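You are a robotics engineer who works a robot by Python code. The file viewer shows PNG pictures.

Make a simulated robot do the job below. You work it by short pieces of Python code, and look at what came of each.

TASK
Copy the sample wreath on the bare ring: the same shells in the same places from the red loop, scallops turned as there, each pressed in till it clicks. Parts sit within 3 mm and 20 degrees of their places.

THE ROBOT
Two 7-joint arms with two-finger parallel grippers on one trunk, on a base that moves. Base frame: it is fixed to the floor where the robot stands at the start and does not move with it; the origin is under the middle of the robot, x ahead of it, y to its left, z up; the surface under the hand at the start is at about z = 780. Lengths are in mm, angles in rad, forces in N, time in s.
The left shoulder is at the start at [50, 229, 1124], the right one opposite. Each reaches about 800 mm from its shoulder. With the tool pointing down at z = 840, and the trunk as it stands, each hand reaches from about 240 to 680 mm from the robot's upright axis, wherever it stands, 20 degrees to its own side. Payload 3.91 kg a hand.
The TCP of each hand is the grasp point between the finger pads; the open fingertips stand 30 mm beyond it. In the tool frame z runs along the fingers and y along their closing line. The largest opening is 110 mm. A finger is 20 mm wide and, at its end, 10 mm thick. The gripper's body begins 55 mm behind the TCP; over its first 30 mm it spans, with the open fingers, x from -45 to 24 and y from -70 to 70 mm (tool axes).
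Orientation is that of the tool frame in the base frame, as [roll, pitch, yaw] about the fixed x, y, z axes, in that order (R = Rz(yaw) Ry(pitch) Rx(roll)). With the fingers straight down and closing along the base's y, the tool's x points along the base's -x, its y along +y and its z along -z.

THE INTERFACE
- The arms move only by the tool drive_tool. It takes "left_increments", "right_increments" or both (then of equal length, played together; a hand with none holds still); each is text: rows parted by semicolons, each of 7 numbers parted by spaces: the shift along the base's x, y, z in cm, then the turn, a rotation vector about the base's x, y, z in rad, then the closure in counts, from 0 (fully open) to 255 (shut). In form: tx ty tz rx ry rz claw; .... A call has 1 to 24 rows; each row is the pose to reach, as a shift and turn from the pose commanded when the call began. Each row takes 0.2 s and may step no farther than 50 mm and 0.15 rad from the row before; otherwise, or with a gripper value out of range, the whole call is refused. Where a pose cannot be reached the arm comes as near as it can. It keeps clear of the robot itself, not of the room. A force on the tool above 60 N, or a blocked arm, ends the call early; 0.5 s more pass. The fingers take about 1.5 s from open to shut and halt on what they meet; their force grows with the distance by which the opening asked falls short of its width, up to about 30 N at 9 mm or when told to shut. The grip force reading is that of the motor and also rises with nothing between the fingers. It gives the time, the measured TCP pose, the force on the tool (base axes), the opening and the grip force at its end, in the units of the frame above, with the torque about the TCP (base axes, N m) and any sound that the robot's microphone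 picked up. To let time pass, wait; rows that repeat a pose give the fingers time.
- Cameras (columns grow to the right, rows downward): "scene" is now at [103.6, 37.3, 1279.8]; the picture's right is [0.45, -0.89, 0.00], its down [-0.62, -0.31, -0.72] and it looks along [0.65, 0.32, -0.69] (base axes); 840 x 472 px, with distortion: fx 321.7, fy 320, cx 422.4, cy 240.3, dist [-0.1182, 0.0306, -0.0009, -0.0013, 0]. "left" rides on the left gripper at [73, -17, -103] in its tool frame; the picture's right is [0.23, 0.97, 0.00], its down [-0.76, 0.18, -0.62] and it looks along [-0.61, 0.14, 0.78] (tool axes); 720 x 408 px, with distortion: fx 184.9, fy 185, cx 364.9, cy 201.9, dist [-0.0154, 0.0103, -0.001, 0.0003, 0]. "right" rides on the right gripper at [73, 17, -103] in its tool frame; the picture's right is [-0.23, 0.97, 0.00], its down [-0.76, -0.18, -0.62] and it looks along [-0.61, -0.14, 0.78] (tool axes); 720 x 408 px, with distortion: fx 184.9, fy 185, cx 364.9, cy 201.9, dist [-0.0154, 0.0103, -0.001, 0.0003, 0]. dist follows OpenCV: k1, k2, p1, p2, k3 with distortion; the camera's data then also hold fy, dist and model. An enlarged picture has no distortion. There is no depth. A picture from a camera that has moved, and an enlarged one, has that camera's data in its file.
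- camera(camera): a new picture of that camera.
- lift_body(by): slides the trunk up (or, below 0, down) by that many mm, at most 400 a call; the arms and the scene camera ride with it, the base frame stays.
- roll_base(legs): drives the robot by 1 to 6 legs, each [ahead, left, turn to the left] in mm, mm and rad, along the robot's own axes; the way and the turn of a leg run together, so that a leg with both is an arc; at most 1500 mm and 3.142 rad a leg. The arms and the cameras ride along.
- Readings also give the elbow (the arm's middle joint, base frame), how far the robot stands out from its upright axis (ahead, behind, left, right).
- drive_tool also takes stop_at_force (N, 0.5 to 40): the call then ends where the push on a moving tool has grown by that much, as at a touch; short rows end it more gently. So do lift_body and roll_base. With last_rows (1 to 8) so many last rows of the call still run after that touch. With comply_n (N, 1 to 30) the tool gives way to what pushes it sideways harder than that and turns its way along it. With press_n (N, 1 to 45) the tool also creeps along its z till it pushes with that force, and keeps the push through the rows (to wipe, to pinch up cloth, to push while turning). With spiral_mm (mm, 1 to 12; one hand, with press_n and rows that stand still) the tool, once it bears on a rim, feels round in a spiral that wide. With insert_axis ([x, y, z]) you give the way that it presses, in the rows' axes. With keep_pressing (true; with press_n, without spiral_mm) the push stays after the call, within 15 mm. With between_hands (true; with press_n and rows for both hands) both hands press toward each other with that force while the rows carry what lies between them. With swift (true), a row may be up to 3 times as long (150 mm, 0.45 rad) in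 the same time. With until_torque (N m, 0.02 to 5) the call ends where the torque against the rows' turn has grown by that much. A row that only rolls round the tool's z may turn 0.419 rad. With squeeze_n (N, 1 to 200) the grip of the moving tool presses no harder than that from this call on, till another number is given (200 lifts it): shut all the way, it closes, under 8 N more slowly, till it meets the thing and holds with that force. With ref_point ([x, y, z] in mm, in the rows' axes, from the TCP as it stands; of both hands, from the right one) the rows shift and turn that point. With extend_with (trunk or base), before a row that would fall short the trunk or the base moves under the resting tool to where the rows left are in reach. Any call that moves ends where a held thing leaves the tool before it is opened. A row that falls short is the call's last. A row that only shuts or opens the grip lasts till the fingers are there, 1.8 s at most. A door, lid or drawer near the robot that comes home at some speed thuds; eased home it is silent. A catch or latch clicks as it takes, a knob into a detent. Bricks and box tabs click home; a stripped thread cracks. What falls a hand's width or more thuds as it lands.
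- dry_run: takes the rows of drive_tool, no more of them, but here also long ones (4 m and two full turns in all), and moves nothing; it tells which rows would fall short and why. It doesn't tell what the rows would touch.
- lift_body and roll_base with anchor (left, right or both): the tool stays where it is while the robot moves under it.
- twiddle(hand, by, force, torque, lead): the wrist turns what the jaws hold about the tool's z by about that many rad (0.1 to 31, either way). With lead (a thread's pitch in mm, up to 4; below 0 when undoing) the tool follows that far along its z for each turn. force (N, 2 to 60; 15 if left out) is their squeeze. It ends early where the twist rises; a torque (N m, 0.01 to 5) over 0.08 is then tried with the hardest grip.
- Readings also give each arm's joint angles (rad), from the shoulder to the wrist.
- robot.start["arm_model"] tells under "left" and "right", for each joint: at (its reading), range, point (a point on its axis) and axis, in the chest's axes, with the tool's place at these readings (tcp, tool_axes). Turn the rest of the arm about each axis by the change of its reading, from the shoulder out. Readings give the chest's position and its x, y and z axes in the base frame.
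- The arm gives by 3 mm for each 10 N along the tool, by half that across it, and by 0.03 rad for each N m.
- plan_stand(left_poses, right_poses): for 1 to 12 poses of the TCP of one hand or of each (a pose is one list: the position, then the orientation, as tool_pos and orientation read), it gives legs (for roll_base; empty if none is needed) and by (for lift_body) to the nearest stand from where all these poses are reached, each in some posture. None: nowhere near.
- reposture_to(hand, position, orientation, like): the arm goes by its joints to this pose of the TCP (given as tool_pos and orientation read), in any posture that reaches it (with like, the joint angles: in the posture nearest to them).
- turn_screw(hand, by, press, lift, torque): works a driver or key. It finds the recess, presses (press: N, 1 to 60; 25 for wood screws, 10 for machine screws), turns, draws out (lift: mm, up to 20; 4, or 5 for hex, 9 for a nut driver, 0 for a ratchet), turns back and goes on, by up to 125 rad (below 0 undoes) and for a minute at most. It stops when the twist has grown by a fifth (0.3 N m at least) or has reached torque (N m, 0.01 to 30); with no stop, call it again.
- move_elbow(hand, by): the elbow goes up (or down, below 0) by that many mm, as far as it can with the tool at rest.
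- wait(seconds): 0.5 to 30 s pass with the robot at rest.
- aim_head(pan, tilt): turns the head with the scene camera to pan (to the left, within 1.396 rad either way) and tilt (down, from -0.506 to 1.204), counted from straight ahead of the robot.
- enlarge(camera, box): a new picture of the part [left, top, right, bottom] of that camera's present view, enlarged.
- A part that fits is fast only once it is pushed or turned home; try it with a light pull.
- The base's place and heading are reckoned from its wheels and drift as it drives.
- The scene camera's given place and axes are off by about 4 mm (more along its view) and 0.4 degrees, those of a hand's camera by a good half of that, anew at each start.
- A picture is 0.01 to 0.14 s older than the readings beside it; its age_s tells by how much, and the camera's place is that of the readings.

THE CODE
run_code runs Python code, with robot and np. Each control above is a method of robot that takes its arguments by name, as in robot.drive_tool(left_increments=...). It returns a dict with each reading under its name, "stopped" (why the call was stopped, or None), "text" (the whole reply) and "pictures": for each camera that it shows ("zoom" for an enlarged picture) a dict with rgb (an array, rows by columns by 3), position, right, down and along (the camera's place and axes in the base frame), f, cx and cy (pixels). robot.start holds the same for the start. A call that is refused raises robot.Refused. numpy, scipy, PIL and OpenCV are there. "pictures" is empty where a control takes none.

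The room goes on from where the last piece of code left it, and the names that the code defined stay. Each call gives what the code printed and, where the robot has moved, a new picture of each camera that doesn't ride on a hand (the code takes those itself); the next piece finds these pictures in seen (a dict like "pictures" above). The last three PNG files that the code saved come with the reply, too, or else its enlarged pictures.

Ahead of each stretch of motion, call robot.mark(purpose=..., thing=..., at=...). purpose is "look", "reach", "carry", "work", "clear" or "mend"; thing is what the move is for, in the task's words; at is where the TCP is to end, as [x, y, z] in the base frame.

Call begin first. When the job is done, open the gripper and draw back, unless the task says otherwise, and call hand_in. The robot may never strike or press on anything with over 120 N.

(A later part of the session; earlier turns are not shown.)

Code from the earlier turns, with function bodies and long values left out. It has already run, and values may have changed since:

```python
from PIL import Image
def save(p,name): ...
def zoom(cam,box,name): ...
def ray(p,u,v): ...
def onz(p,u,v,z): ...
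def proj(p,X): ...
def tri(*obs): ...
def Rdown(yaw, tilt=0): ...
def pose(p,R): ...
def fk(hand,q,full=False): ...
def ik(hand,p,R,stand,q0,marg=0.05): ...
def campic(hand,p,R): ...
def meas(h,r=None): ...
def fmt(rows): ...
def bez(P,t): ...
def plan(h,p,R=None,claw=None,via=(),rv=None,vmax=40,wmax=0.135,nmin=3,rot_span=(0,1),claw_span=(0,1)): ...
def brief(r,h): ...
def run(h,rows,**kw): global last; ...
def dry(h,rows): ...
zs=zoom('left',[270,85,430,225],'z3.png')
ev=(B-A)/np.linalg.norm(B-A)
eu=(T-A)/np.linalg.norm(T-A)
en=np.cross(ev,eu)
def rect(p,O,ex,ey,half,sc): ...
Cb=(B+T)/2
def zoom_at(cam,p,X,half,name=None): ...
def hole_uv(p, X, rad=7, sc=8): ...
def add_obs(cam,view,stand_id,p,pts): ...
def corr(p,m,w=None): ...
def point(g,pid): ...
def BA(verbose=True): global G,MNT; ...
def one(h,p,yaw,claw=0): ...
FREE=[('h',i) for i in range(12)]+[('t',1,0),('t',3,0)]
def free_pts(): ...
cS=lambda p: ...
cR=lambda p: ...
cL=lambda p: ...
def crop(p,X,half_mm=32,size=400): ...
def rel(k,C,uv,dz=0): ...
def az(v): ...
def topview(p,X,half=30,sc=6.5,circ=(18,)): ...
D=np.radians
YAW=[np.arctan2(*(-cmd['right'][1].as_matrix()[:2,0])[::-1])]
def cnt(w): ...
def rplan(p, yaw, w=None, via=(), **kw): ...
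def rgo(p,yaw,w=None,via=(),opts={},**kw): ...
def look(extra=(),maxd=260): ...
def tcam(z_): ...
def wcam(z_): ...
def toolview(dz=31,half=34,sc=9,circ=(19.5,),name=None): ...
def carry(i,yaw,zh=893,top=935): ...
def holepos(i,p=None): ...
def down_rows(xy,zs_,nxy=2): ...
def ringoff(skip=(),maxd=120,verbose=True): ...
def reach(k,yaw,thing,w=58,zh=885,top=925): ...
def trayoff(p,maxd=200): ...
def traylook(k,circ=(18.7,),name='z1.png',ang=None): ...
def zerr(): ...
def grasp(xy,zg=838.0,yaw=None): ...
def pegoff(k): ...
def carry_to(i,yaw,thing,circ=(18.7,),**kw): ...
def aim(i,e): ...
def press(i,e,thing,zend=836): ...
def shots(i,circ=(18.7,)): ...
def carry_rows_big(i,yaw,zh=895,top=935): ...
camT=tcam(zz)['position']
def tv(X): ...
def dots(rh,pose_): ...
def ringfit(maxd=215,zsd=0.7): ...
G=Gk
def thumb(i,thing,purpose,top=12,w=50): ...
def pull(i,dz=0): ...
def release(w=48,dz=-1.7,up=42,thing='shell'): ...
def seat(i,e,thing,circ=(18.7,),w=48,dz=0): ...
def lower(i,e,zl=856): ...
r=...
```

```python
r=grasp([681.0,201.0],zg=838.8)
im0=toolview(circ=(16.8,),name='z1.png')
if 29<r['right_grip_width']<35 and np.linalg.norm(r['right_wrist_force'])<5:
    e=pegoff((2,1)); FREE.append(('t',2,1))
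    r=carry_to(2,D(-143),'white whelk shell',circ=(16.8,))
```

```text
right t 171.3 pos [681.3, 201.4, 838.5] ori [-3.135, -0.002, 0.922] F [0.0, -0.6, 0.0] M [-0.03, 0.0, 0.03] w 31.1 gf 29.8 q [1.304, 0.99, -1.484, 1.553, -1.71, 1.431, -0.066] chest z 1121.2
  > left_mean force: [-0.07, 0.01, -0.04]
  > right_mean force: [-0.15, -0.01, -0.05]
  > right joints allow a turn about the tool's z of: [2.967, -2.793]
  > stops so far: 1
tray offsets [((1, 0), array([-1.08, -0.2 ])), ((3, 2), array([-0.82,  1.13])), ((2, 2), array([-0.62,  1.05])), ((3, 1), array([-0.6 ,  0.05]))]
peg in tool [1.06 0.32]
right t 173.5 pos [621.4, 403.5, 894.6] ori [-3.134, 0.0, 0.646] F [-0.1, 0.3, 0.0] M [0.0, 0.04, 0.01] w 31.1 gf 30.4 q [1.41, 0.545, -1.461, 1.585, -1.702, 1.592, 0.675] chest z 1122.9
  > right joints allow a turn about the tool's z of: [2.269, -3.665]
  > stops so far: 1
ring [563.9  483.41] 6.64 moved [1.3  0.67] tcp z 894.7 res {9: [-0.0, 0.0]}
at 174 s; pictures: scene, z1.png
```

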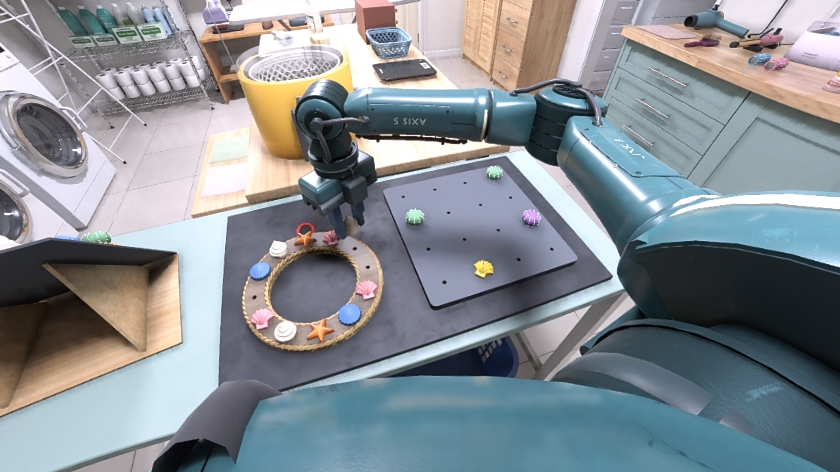

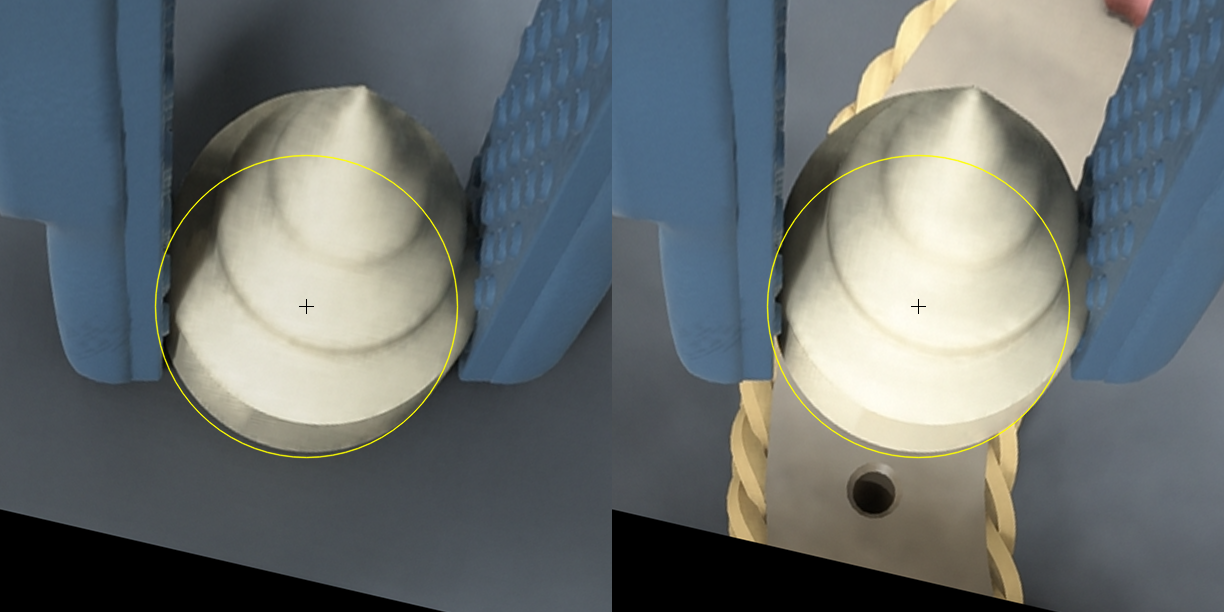

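```python
def aim(i,e): return (point(G,('h',i))-meas('right')[1].apply([e[0],e[1],35]))[:2]
def hole_from_toolview(i,u,v):
    P,R=meas('right'); c=wcam(robot.camera(camera='right')['pictures']['right'])['position']
    d=R.apply(np.array([(v-306)/9,(306-u)/9,31])-camT); X=c+d*(812-c[2])/d[2]; print('hole',X,'was',point(G,('h',i))); return X
X=hole_from_toolview(2,260,489.5); print(holepos(2),holepos(3))
p=robot.camera(camera='right')['pictures']['right']; Image.fromarray(topview(wcam(zoom_at('right',p,X,60)),X,half=12,sc=20,circ=(4.3,))).save('z1.png')
```

```text
hole [622.08 402.55 812.  ] was [623.54 403.23 810.5 ]
(array([362.67, 214.21]), np.float64(5.815533114601598), array([622.64, 402.97, 810.8 ])) None
at 174 s; pictures: z1.png
```

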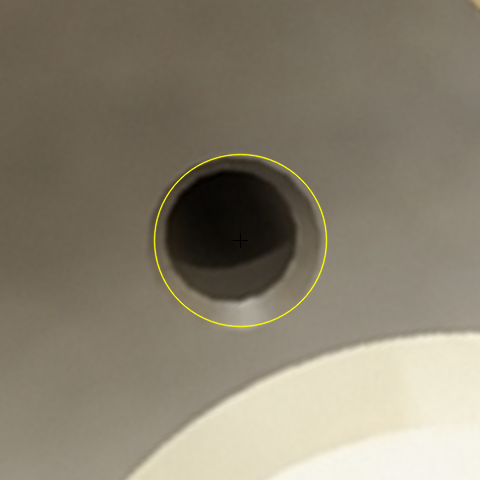

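```python
G[:2]+=np.array([622.1,402.8])-point(G,('h',2))[:2]
if seat(2,np.array([0.1,-0.6]),'white whelk shell',circ=(16.8,),w=44,dz=0.8):
    reach((3,3),D(-158),'green sea urchin',w=58,top=930)
    T=traylook((3,3),circ=(18,))
```

```text
right t 174.7 pos [622.3, 402.8, 858.0] ori [-3.134, 0.0, 0.647] F [0.0, -0.2, -0.4] M [-0.01, -0.01, -0.05] w 31.1 gf 30.2 q [1.349, 0.539, -1.494, 1.564, -1.756, 1.525, 0.663] chest z 1122.9
  > right joints allow a turn about the tool's z of: [2.269, -3.665]
  > stops so far: 1
ring [561.48 483.63] 6.64 moved [-0.98  0.65] tcp z 857.3 res {3: [0.0, -0.0]}
left to correct [-0.98  0.65]
right t 177.0 pos [621.6, 402.2, 844.3] ori [-3.138, 0.003, 0.646] F [-2.0, -3.1, 10.7] M [0.05, 0.13, -0.05] w 31.1 gf 30.2 q [1.326, 0.531, -1.504, 1.546, -1.773, 1.506, 0.66] chest z 1122.2
  > right joints allow a turn about the tool's z of: [2.618, -3.665]
  > heard: snap
  > stops so far: 1
right t 178.0 pos [620.5, 403.0, 844.7] ori [-3.139, 0.005, 0.648] F [-0.5, 0.2, -1.7] M [0.02, -0.06, -0.02] w 31.1 gf 30.3 q [1.33, 0.531, -1.504, 1.552, -1.772, 1.511, 0.663] chest z 1121.5
  > right joints allow a turn about the tool's z of: [2.618, -3.665]
  > stops so far: 1
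pull -1.7 True
right t 179.9 pos [622.2, 402.3, 887.8] ori [-3.139, 0.003, 0.648] F [-0.9, -0.1, 0.5] M [0.03, 0.01, 0.0] w 44.2 gf 0.0 q [1.396, 0.541, -1.464, 1.58, -1.716, 1.588, 0.674] chest z 1121.6
  > right joints allow a turn about the tool's z of: [2.269, -3.665]
  > stops so far: 1
right t 182.7 pos [777.0, 59.0, 883.0] ori [-3.137, 0.0, 0.385] F [-0.8, -0.9, 0.2] M [-0.02, -0.01, -0.01] w 57.3 gf 0.0 q [1.401, 0.949, -1.412, 0.929, -1.656, 1.527, -0.12] chest z 1119.4
  > right joints allow a turn about the tool's z of: [3.142, -2.793]
  > stops so far: 1
tray offsets [((3, 2), array([0.24, 1.27])), ((2, 3), array([0.11, 1.78])), ((3, 1), array([0.16, 0.58])), ((2, 1), array([-0.04,  0.54]))]
T [778.55  60.16 806.7 ] cmd [778.41  59.24 885.  ] meas [777.  59. 883.] camz 882.6
at 183 s; pictures: scene, z1.png
```

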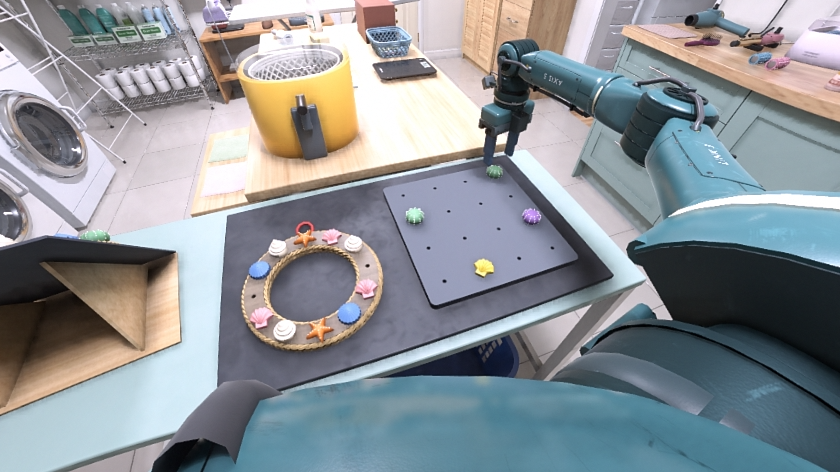

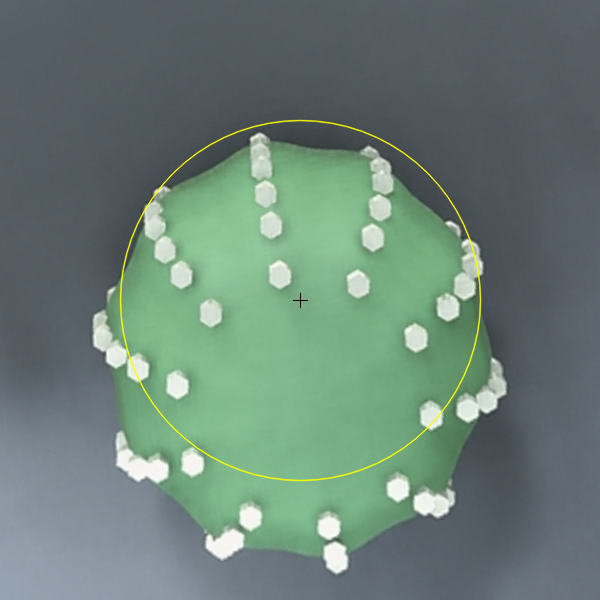

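```python
r=grasp([778.8,60.5],zg=839.2)
im0=toolview(circ=(18,),name='z1.png')
if 31<r['right_grip_width']<38 and np.linalg.norm(r['right_wrist_force'])<5:
    e=pegoff((3,3)); FREE.append(('t',3,3))
    r=carry_to(3,D(-172),'green sea urchin',circ=(18,),top=945); print(holepos(3))
```

```text
right t 184.7 pos [778.5, 61.1, 840.0] ori [-3.139, -0.002, 0.385] F [-0.2, -0.4, 0.9] M [-0.01, -0.03, -0.02] w 34.1 gf 30.1 q [1.326, 0.918, -1.445, 0.874, -1.637, 1.424, -0.14] chest z 1121.6
  > left_mean force: [0.36, -0.41, -0.09]
  > right_mean force: [0.09, 0.02, 0.01]
  > right joints allow a turn about the tool's z of: [3.142, -2.793]
  > stops so far: 1
tray offsets [((3, 2), array([-0.64,  1.95])), ((2, 2), array([-1.36,  1.83])), ((3, 1), array([-0.83,  1.7 ])), ((2, 1), array([-1.44,  1.58]))]
peg in tool [-1.19 -1.02]
right t 188.0 pos [572.1, 383.7, 895.0] ori [3.139, -0.002, 0.142] F [-0.8, 0.5, 0.4] M [-0.01, 0.01, -0.01] w 33.6 gf 30.2 q [1.401, 0.637, -1.477, 1.827, -1.705, 1.599, 1.332] chest z 1120.7
  > right joints allow a turn about the tool's z of: [1.745, -4.189]
  > stops so far: 1
ring [563.81 485.49] 6.64 moved [2.33 1.86] tcp z 894.7 res {9: [0.0, 0.0]}
(array([377.93, 215.85]), np.float64(5.789819503985462), array([574.91, 385.09, 810.8 ]))
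at 188 s; pictures: scene, z1.png
```

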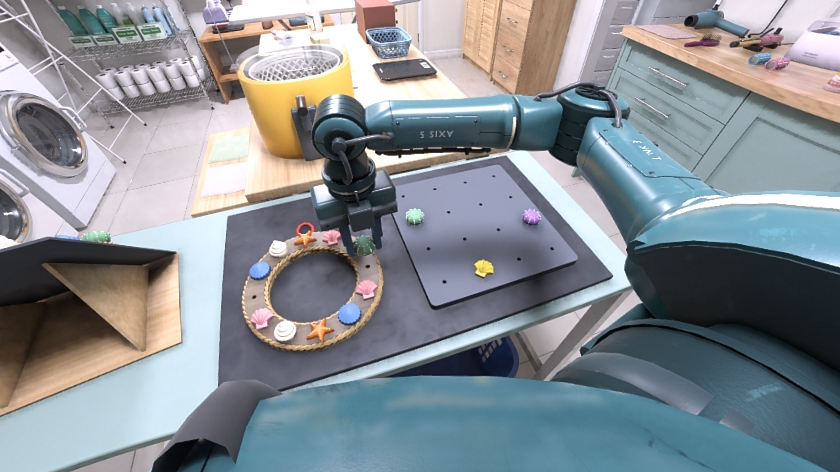

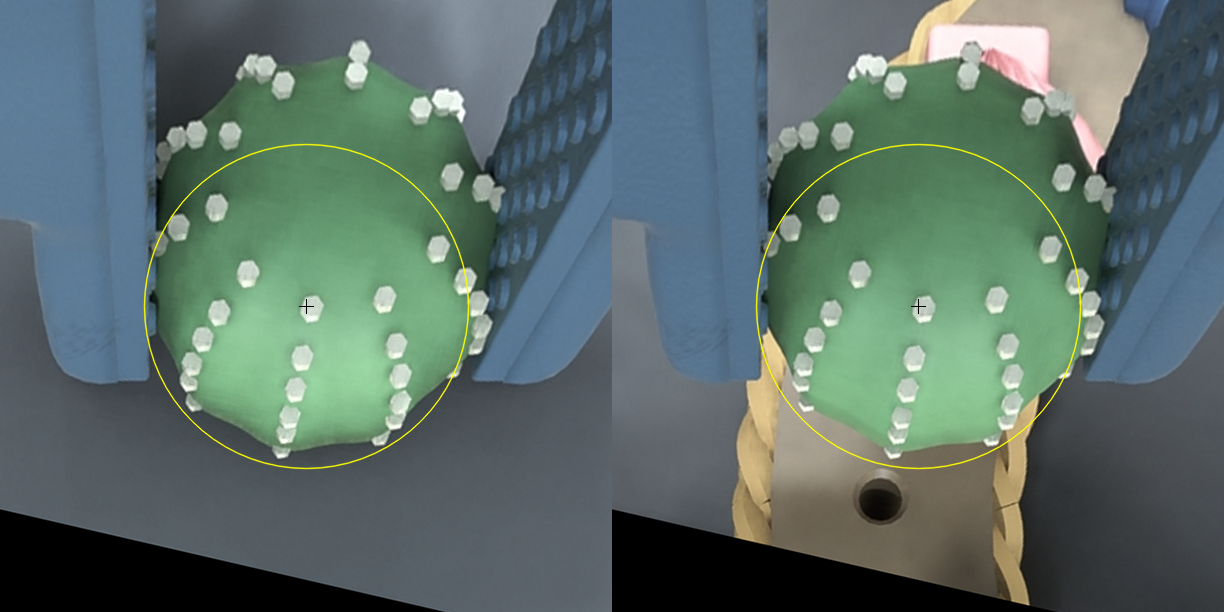

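```python
X=hole_from_toolview(3,269,496); G[:2]+=X[:2]-point(G,('h',3))[:2]
if seat(3,np.array([-0.4,-0.6]),'green sea urchin',circ=(18,),w=47,dz=1.5):
    reach((2,0),D(-172),'green sea urchin',w=58,top=915)
    T=traylook((2,0),circ=(18,))
```

```text
hole [574.12 385.13 812.  ] was [575.37 386.24 810.5 ]
right t 189.3 pos [573.0, 383.6, 857.6] ori [3.139, -0.002, 0.142] F [-0.3, -0.3, -0.6] M [-0.01, -0.03, 0.01] w 33.6 gf 29.7 q [1.34, 0.63, -1.511, 1.798, -1.77, 1.538, 1.314] chest z 1120.7
  > right joints allow a turn about the tool's z of: [1.745, -4.189]
  > stops so far: 1
no holes seen
left to correct [0. 0.]
right t 191.6 pos [573.4, 385.4, 845.8] ori [3.14, -0.004, 0.142] F [-1.1, -2.6, 13.2] M [-0.08, 0.05, 0.03] w 33.6 gf 29.5 q [1.318, 0.625, -1.525, 1.785, -1.796, 1.515, 1.311] chest z 1120.4
  > right joints allow a turn about the tool's z of: [1.745, -4.189]
  > heard: snap
  > stops so far: 1
right t 192.7 pos [573.0, 384.7, 846.2] ori [3.136, 0.0, 0.141] F [0.3, 1.1, -2.0] M [-0.13, -0.08, 0.01] w 33.6 gf 30.0 q [1.321, 0.625, -1.524, 1.789, -1.792, 1.522, 1.314] chest z 1121.3
  > right joints allow a turn about the tool's z of: [1.745, -4.189]
  > stops so far: 1
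pull -2.0 True
right t 194.6 pos [573.6, 384.0, 889.4] ori [-3.134, 0.004, 0.141] F [1.0, -0.2, 0.0] M [-0.01, 0.0, -0.02] w 47.0 gf 0.1 q [1.384, 0.637, -1.47, 1.817, -1.714, 1.59, 1.319] chest z 1121.4
  > right joints allow a turn about the tool's z of: [1.745, -4.189]
  > stops so far: 1
right t 196.1 pos [674.7, 275.2, 885.0] ori [-3.133, 0.008, 0.143] F [0.1, -0.6, 0.0] M [0.01, -0.01, 0.02] w 56.8 gf 0.1 q [1.395, 0.834, -1.461, 1.56, -1.679, 1.546, 0.871] chest z 1121.6
  > right joints allow a turn about the tool's z of: [2.094, -3.84]
  > stops so far: 1
tray offsets [((1, 0), array([-2.12,  0.53])), ((2, 2), array([-1.78,  2.1 ])), ((3, 1), array([-1.85,  1.15])), ((2, 1), array([-1.03,  1.44]))]
T [672.6  277.64 806.7 ] cmd [674.41 276.35 885.  ] meas [674.7 275.2 885. ] camz 884.4
at 196 s; pictures: scene, z1.png
```

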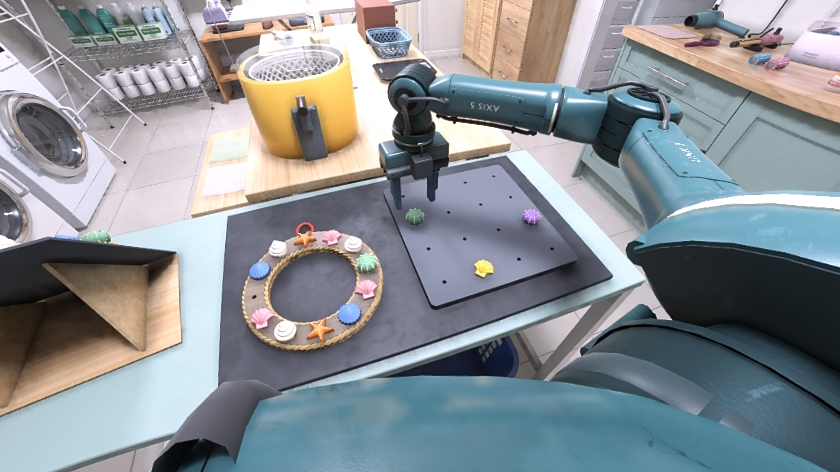

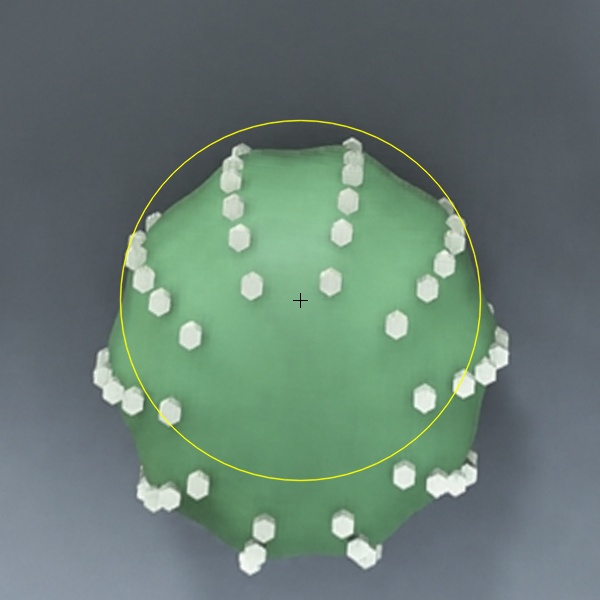

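```python
r=grasp([672.9,276.3],zg=839.0)
im0=toolview(circ=(18,),name='z1.png')
if 31<r['right_grip_width']<38 and np.linalg.norm(r['right_wrist_force'])<5:
    e=pegoff((2,0)); FREE.append(('t',2,0))
    r=carry_to(9,D(-172),'green sea urchin',circ=(18,),top=945); print(holepos(9))
```

```text
right t 198.0 pos [672.8, 276.1, 840.1] ori [-3.138, -0.001, 0.141] F [0.3, -1.1, -0.1] M [0.01, -0.01, -0.02] w 33.5 gf 29.8 q [1.316, 0.824, -1.491, 1.545, -1.738, 1.457, 0.873] chest z 1121.6
  > left_mean force: [0.06, -0.08, -0.33]
  > right_mean force: [-0.08, -0.03, -0.32]
  > right joints allow a turn about the tool's z of: [2.094, -3.84]
  > stops so far: 1
tray offsets [((3, 0), array([-1.  ,  0.53])), ((2, 2), array([-0.96,  1.84])), ((2, 1), array([-0.18,  1.1 ]))]
peg in tool [ 0.71 -1.07]
right t 200.8 pos [550.3, 583.8, 895.4] ori [-3.138, 0.001, 0.141] F [0.4, 0.0, 0.5] M [0.01, 0.01, 0.02] w 33.5 gf 30.6 q [1.443, -0.007, -1.51, 1.229, -1.712, 1.583, 1.381] chest z 1121.4
  > right joints allow a turn about the tool's z of: [1.571, -4.363]
  > stops so far: 1
ring [563.94 484.71] 6.64 moved [1.38 0.32] tcp z 894.4 res {9: [0.0, 0.0]}
(array([365.23, 204.43]), np.float64(5.949124344814137), array([552.37, 583.95, 810.8 ]))
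at 201 s; pictures: scene, z1.png
```

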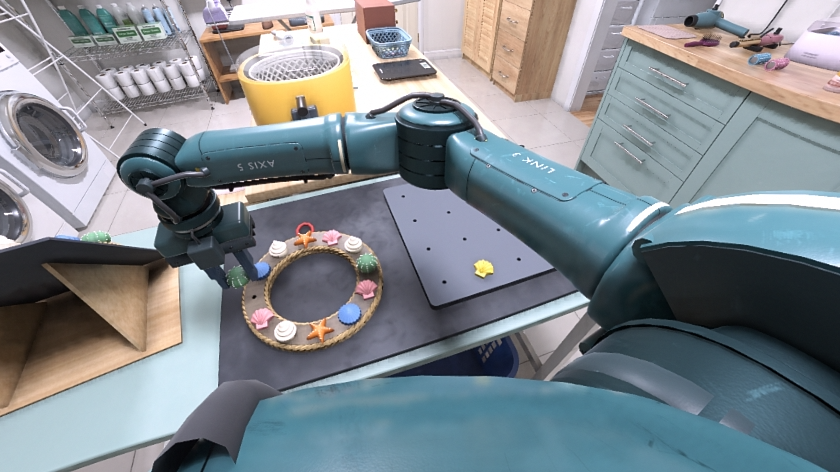

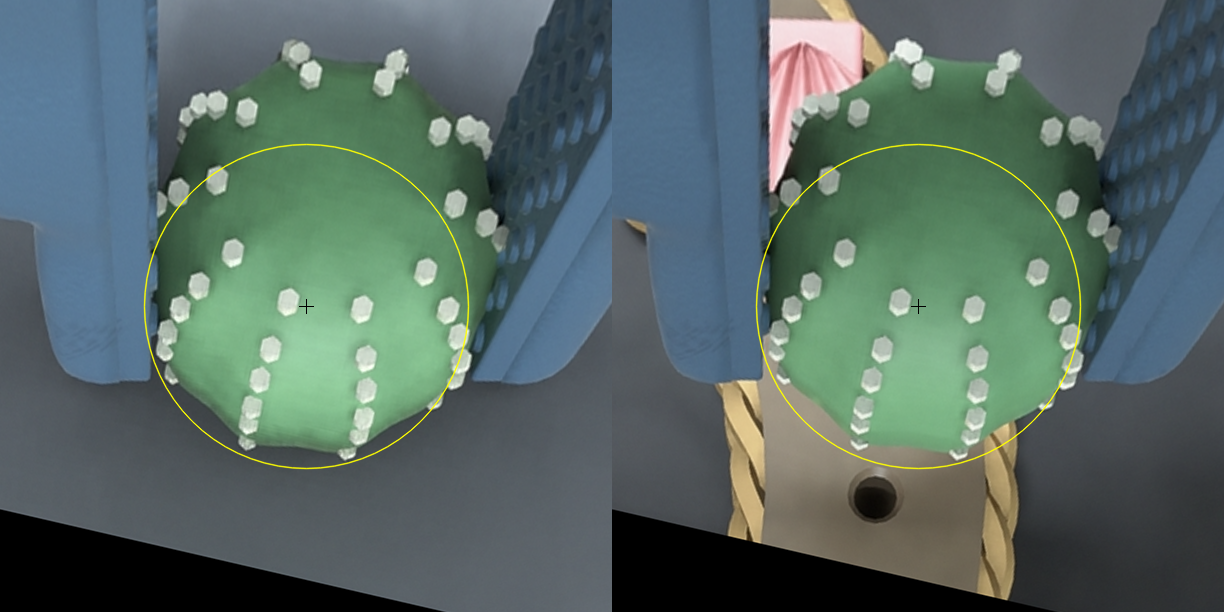

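```python
X=hole_from_toolview(9,264,496); G[:2]+=X[:2]-point(G,('h',9))[:2]
if seat(9,np.array([-0.3,-0.7]),'green sea urchin',circ=(18,),w=47,dz=1.4):
    robot.mark(purpose='clear',thing='finished wreath',at=[610,470,1020])
    rgo([610,470,1020],YAW[0],110,via=[[556,572,990]],claw_span=(0.1,1))
    p=robot.camera(camera='right')['pictures']['right']; s3=robot.camera(camera='scene')['pictures']['scene']
    zf_=zoom_at('right',p,[572,484,815],165); zsf=zoom_at('scene',s3,[550,484,815],130,'z2.png')
    a_=G[3]; im=rect(wcam(zf_),np.r_[G[:2],817],np.array([np.sin(a_),-np.cos(a_),0]),np.array([np.cos(a_),np.sin(a_),0]),170,2.0)
    Image.fromarray(np.hstack([rect(zs,Cb+en*30,ev,eu,170,2.0),im])).save('z1.png')
```

```text
hole [551.84 584.11 812.  ] was [552.38 583.96 810.5 ]
right t 202.0 pos [551.4, 583.7, 856.9] ori [-3.138, -0.001, 0.141] F [-0.2, -0.2, -0.9] M [-0.02, 0.0, 0.02] w 33.5 gf 29.4 q [1.386, -0.012, -1.55, 1.203, -1.751, 1.522, 1.365] chest z 1121.4
  > right joints allow a turn about the tool's z of: [1.571, -4.363]
  > stops so far: 1
no holes seen
left to correct [-0.07 -0.01]
right t 204.4 pos [551.1, 583.2, 842.7] ori [-3.14, -0.003, 0.141] F [-0.8, -1.8, 9.7] M [-0.13, 0.02, -0.03] w 33.5 gf 30.1 q [1.365, -0.017, -1.566, 1.185, -1.766, 1.499, 1.36] chest z 1121.2
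  > right joints allow a turn about the tool's z of: [2.094, -4.363]
  > heard: snap
  > stops so far: 1
right t 205.3 pos [552.1, 582.8, 844.4] ori [-3.137, -0.001, 0.141] F [-0.4, -0.7, -2.4] M [0.01, -0.02, -0.03] w 33.5 gf 29.4 q [1.367, -0.014, -1.564, 1.194, -1.765, 1.501, 1.363] chest z 1120.7
  > right joints allow a turn about the tool's z of: [2.094, -4.363]
  > stops so far: 1
pull -2.4 True
right t 207.4 pos [551.4, 582.9, 889.5] ori [-3.137, -0.001, 0.139] F [0.1, -0.1, -0.4] M [-0.01, 0.04, -0.01] w 46.4 gf 0.0 q [1.435, -0.003, -1.518, 1.229, -1.717, 1.569, 1.379] chest z 1120.8
  > right joints allow a turn about the tool's z of: [1.571, -4.363]
  > stops so far: 1
right t 209.0 pos [608.6, 469.9, 1019.4] ori [-3.134, 0.001, 0.143] F [0.6, -0.4, -0.3] M [0.0, 0.0, -0.02] w 109.6 gf 0.0 q [1.67, 0.33, -1.428, 1.412, -1.501, 1.752, 1.246] chest z 1119.2
  > right joints allow a turn about the tool's z of: [1.745, -4.189]
  > stops so far: 1
at 209 s; pictures: scene, z2.png, z1.png
```

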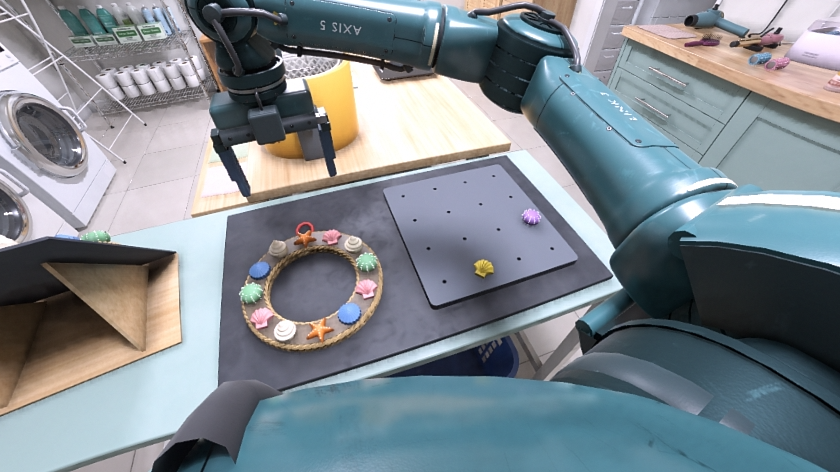

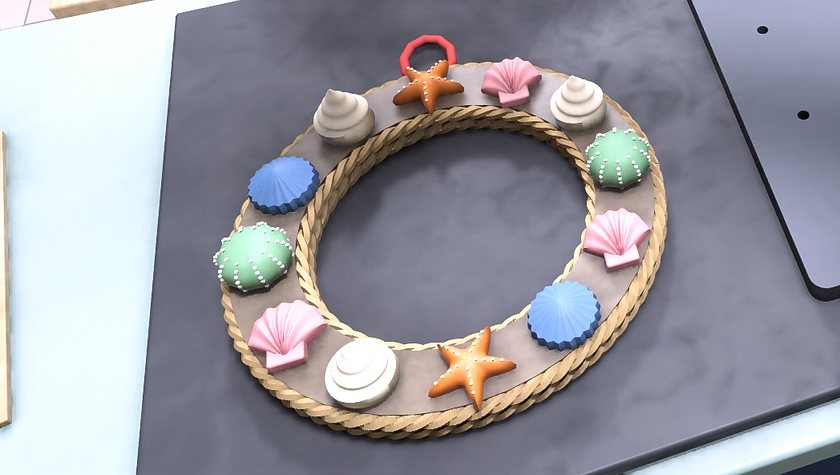

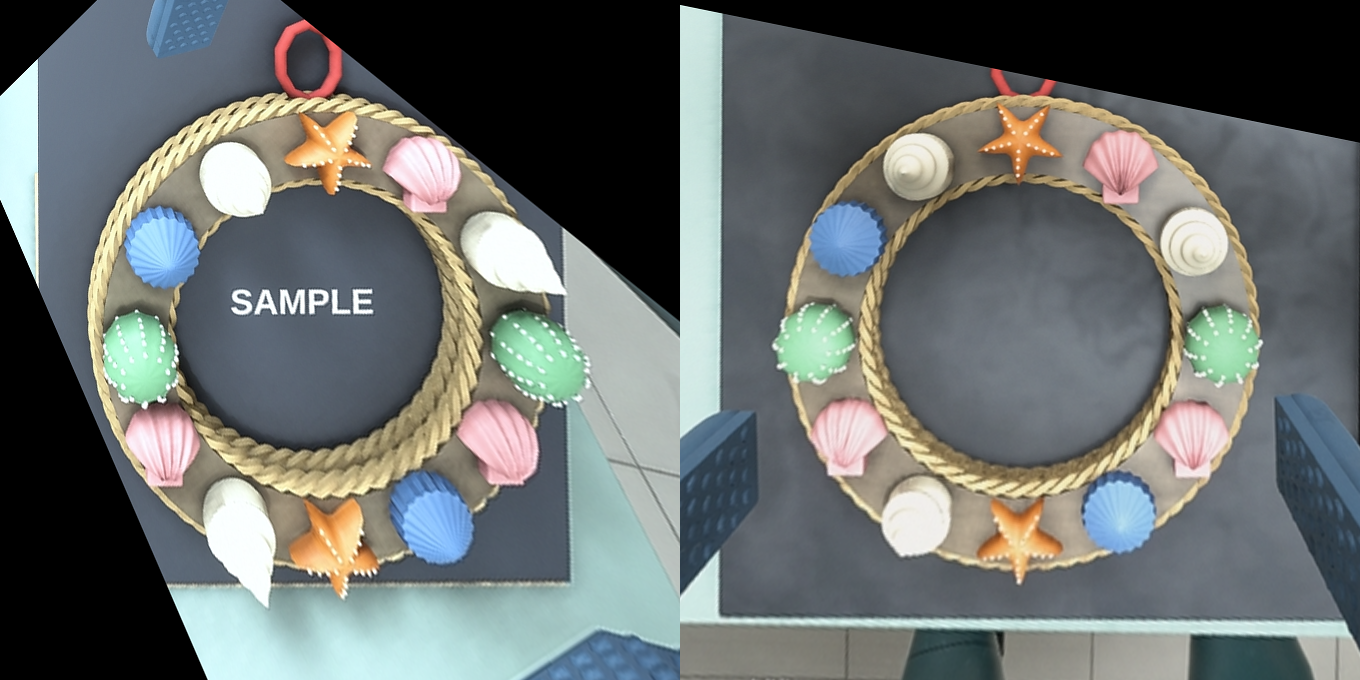

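Request:
hand_in()

```text
Handed in.
```

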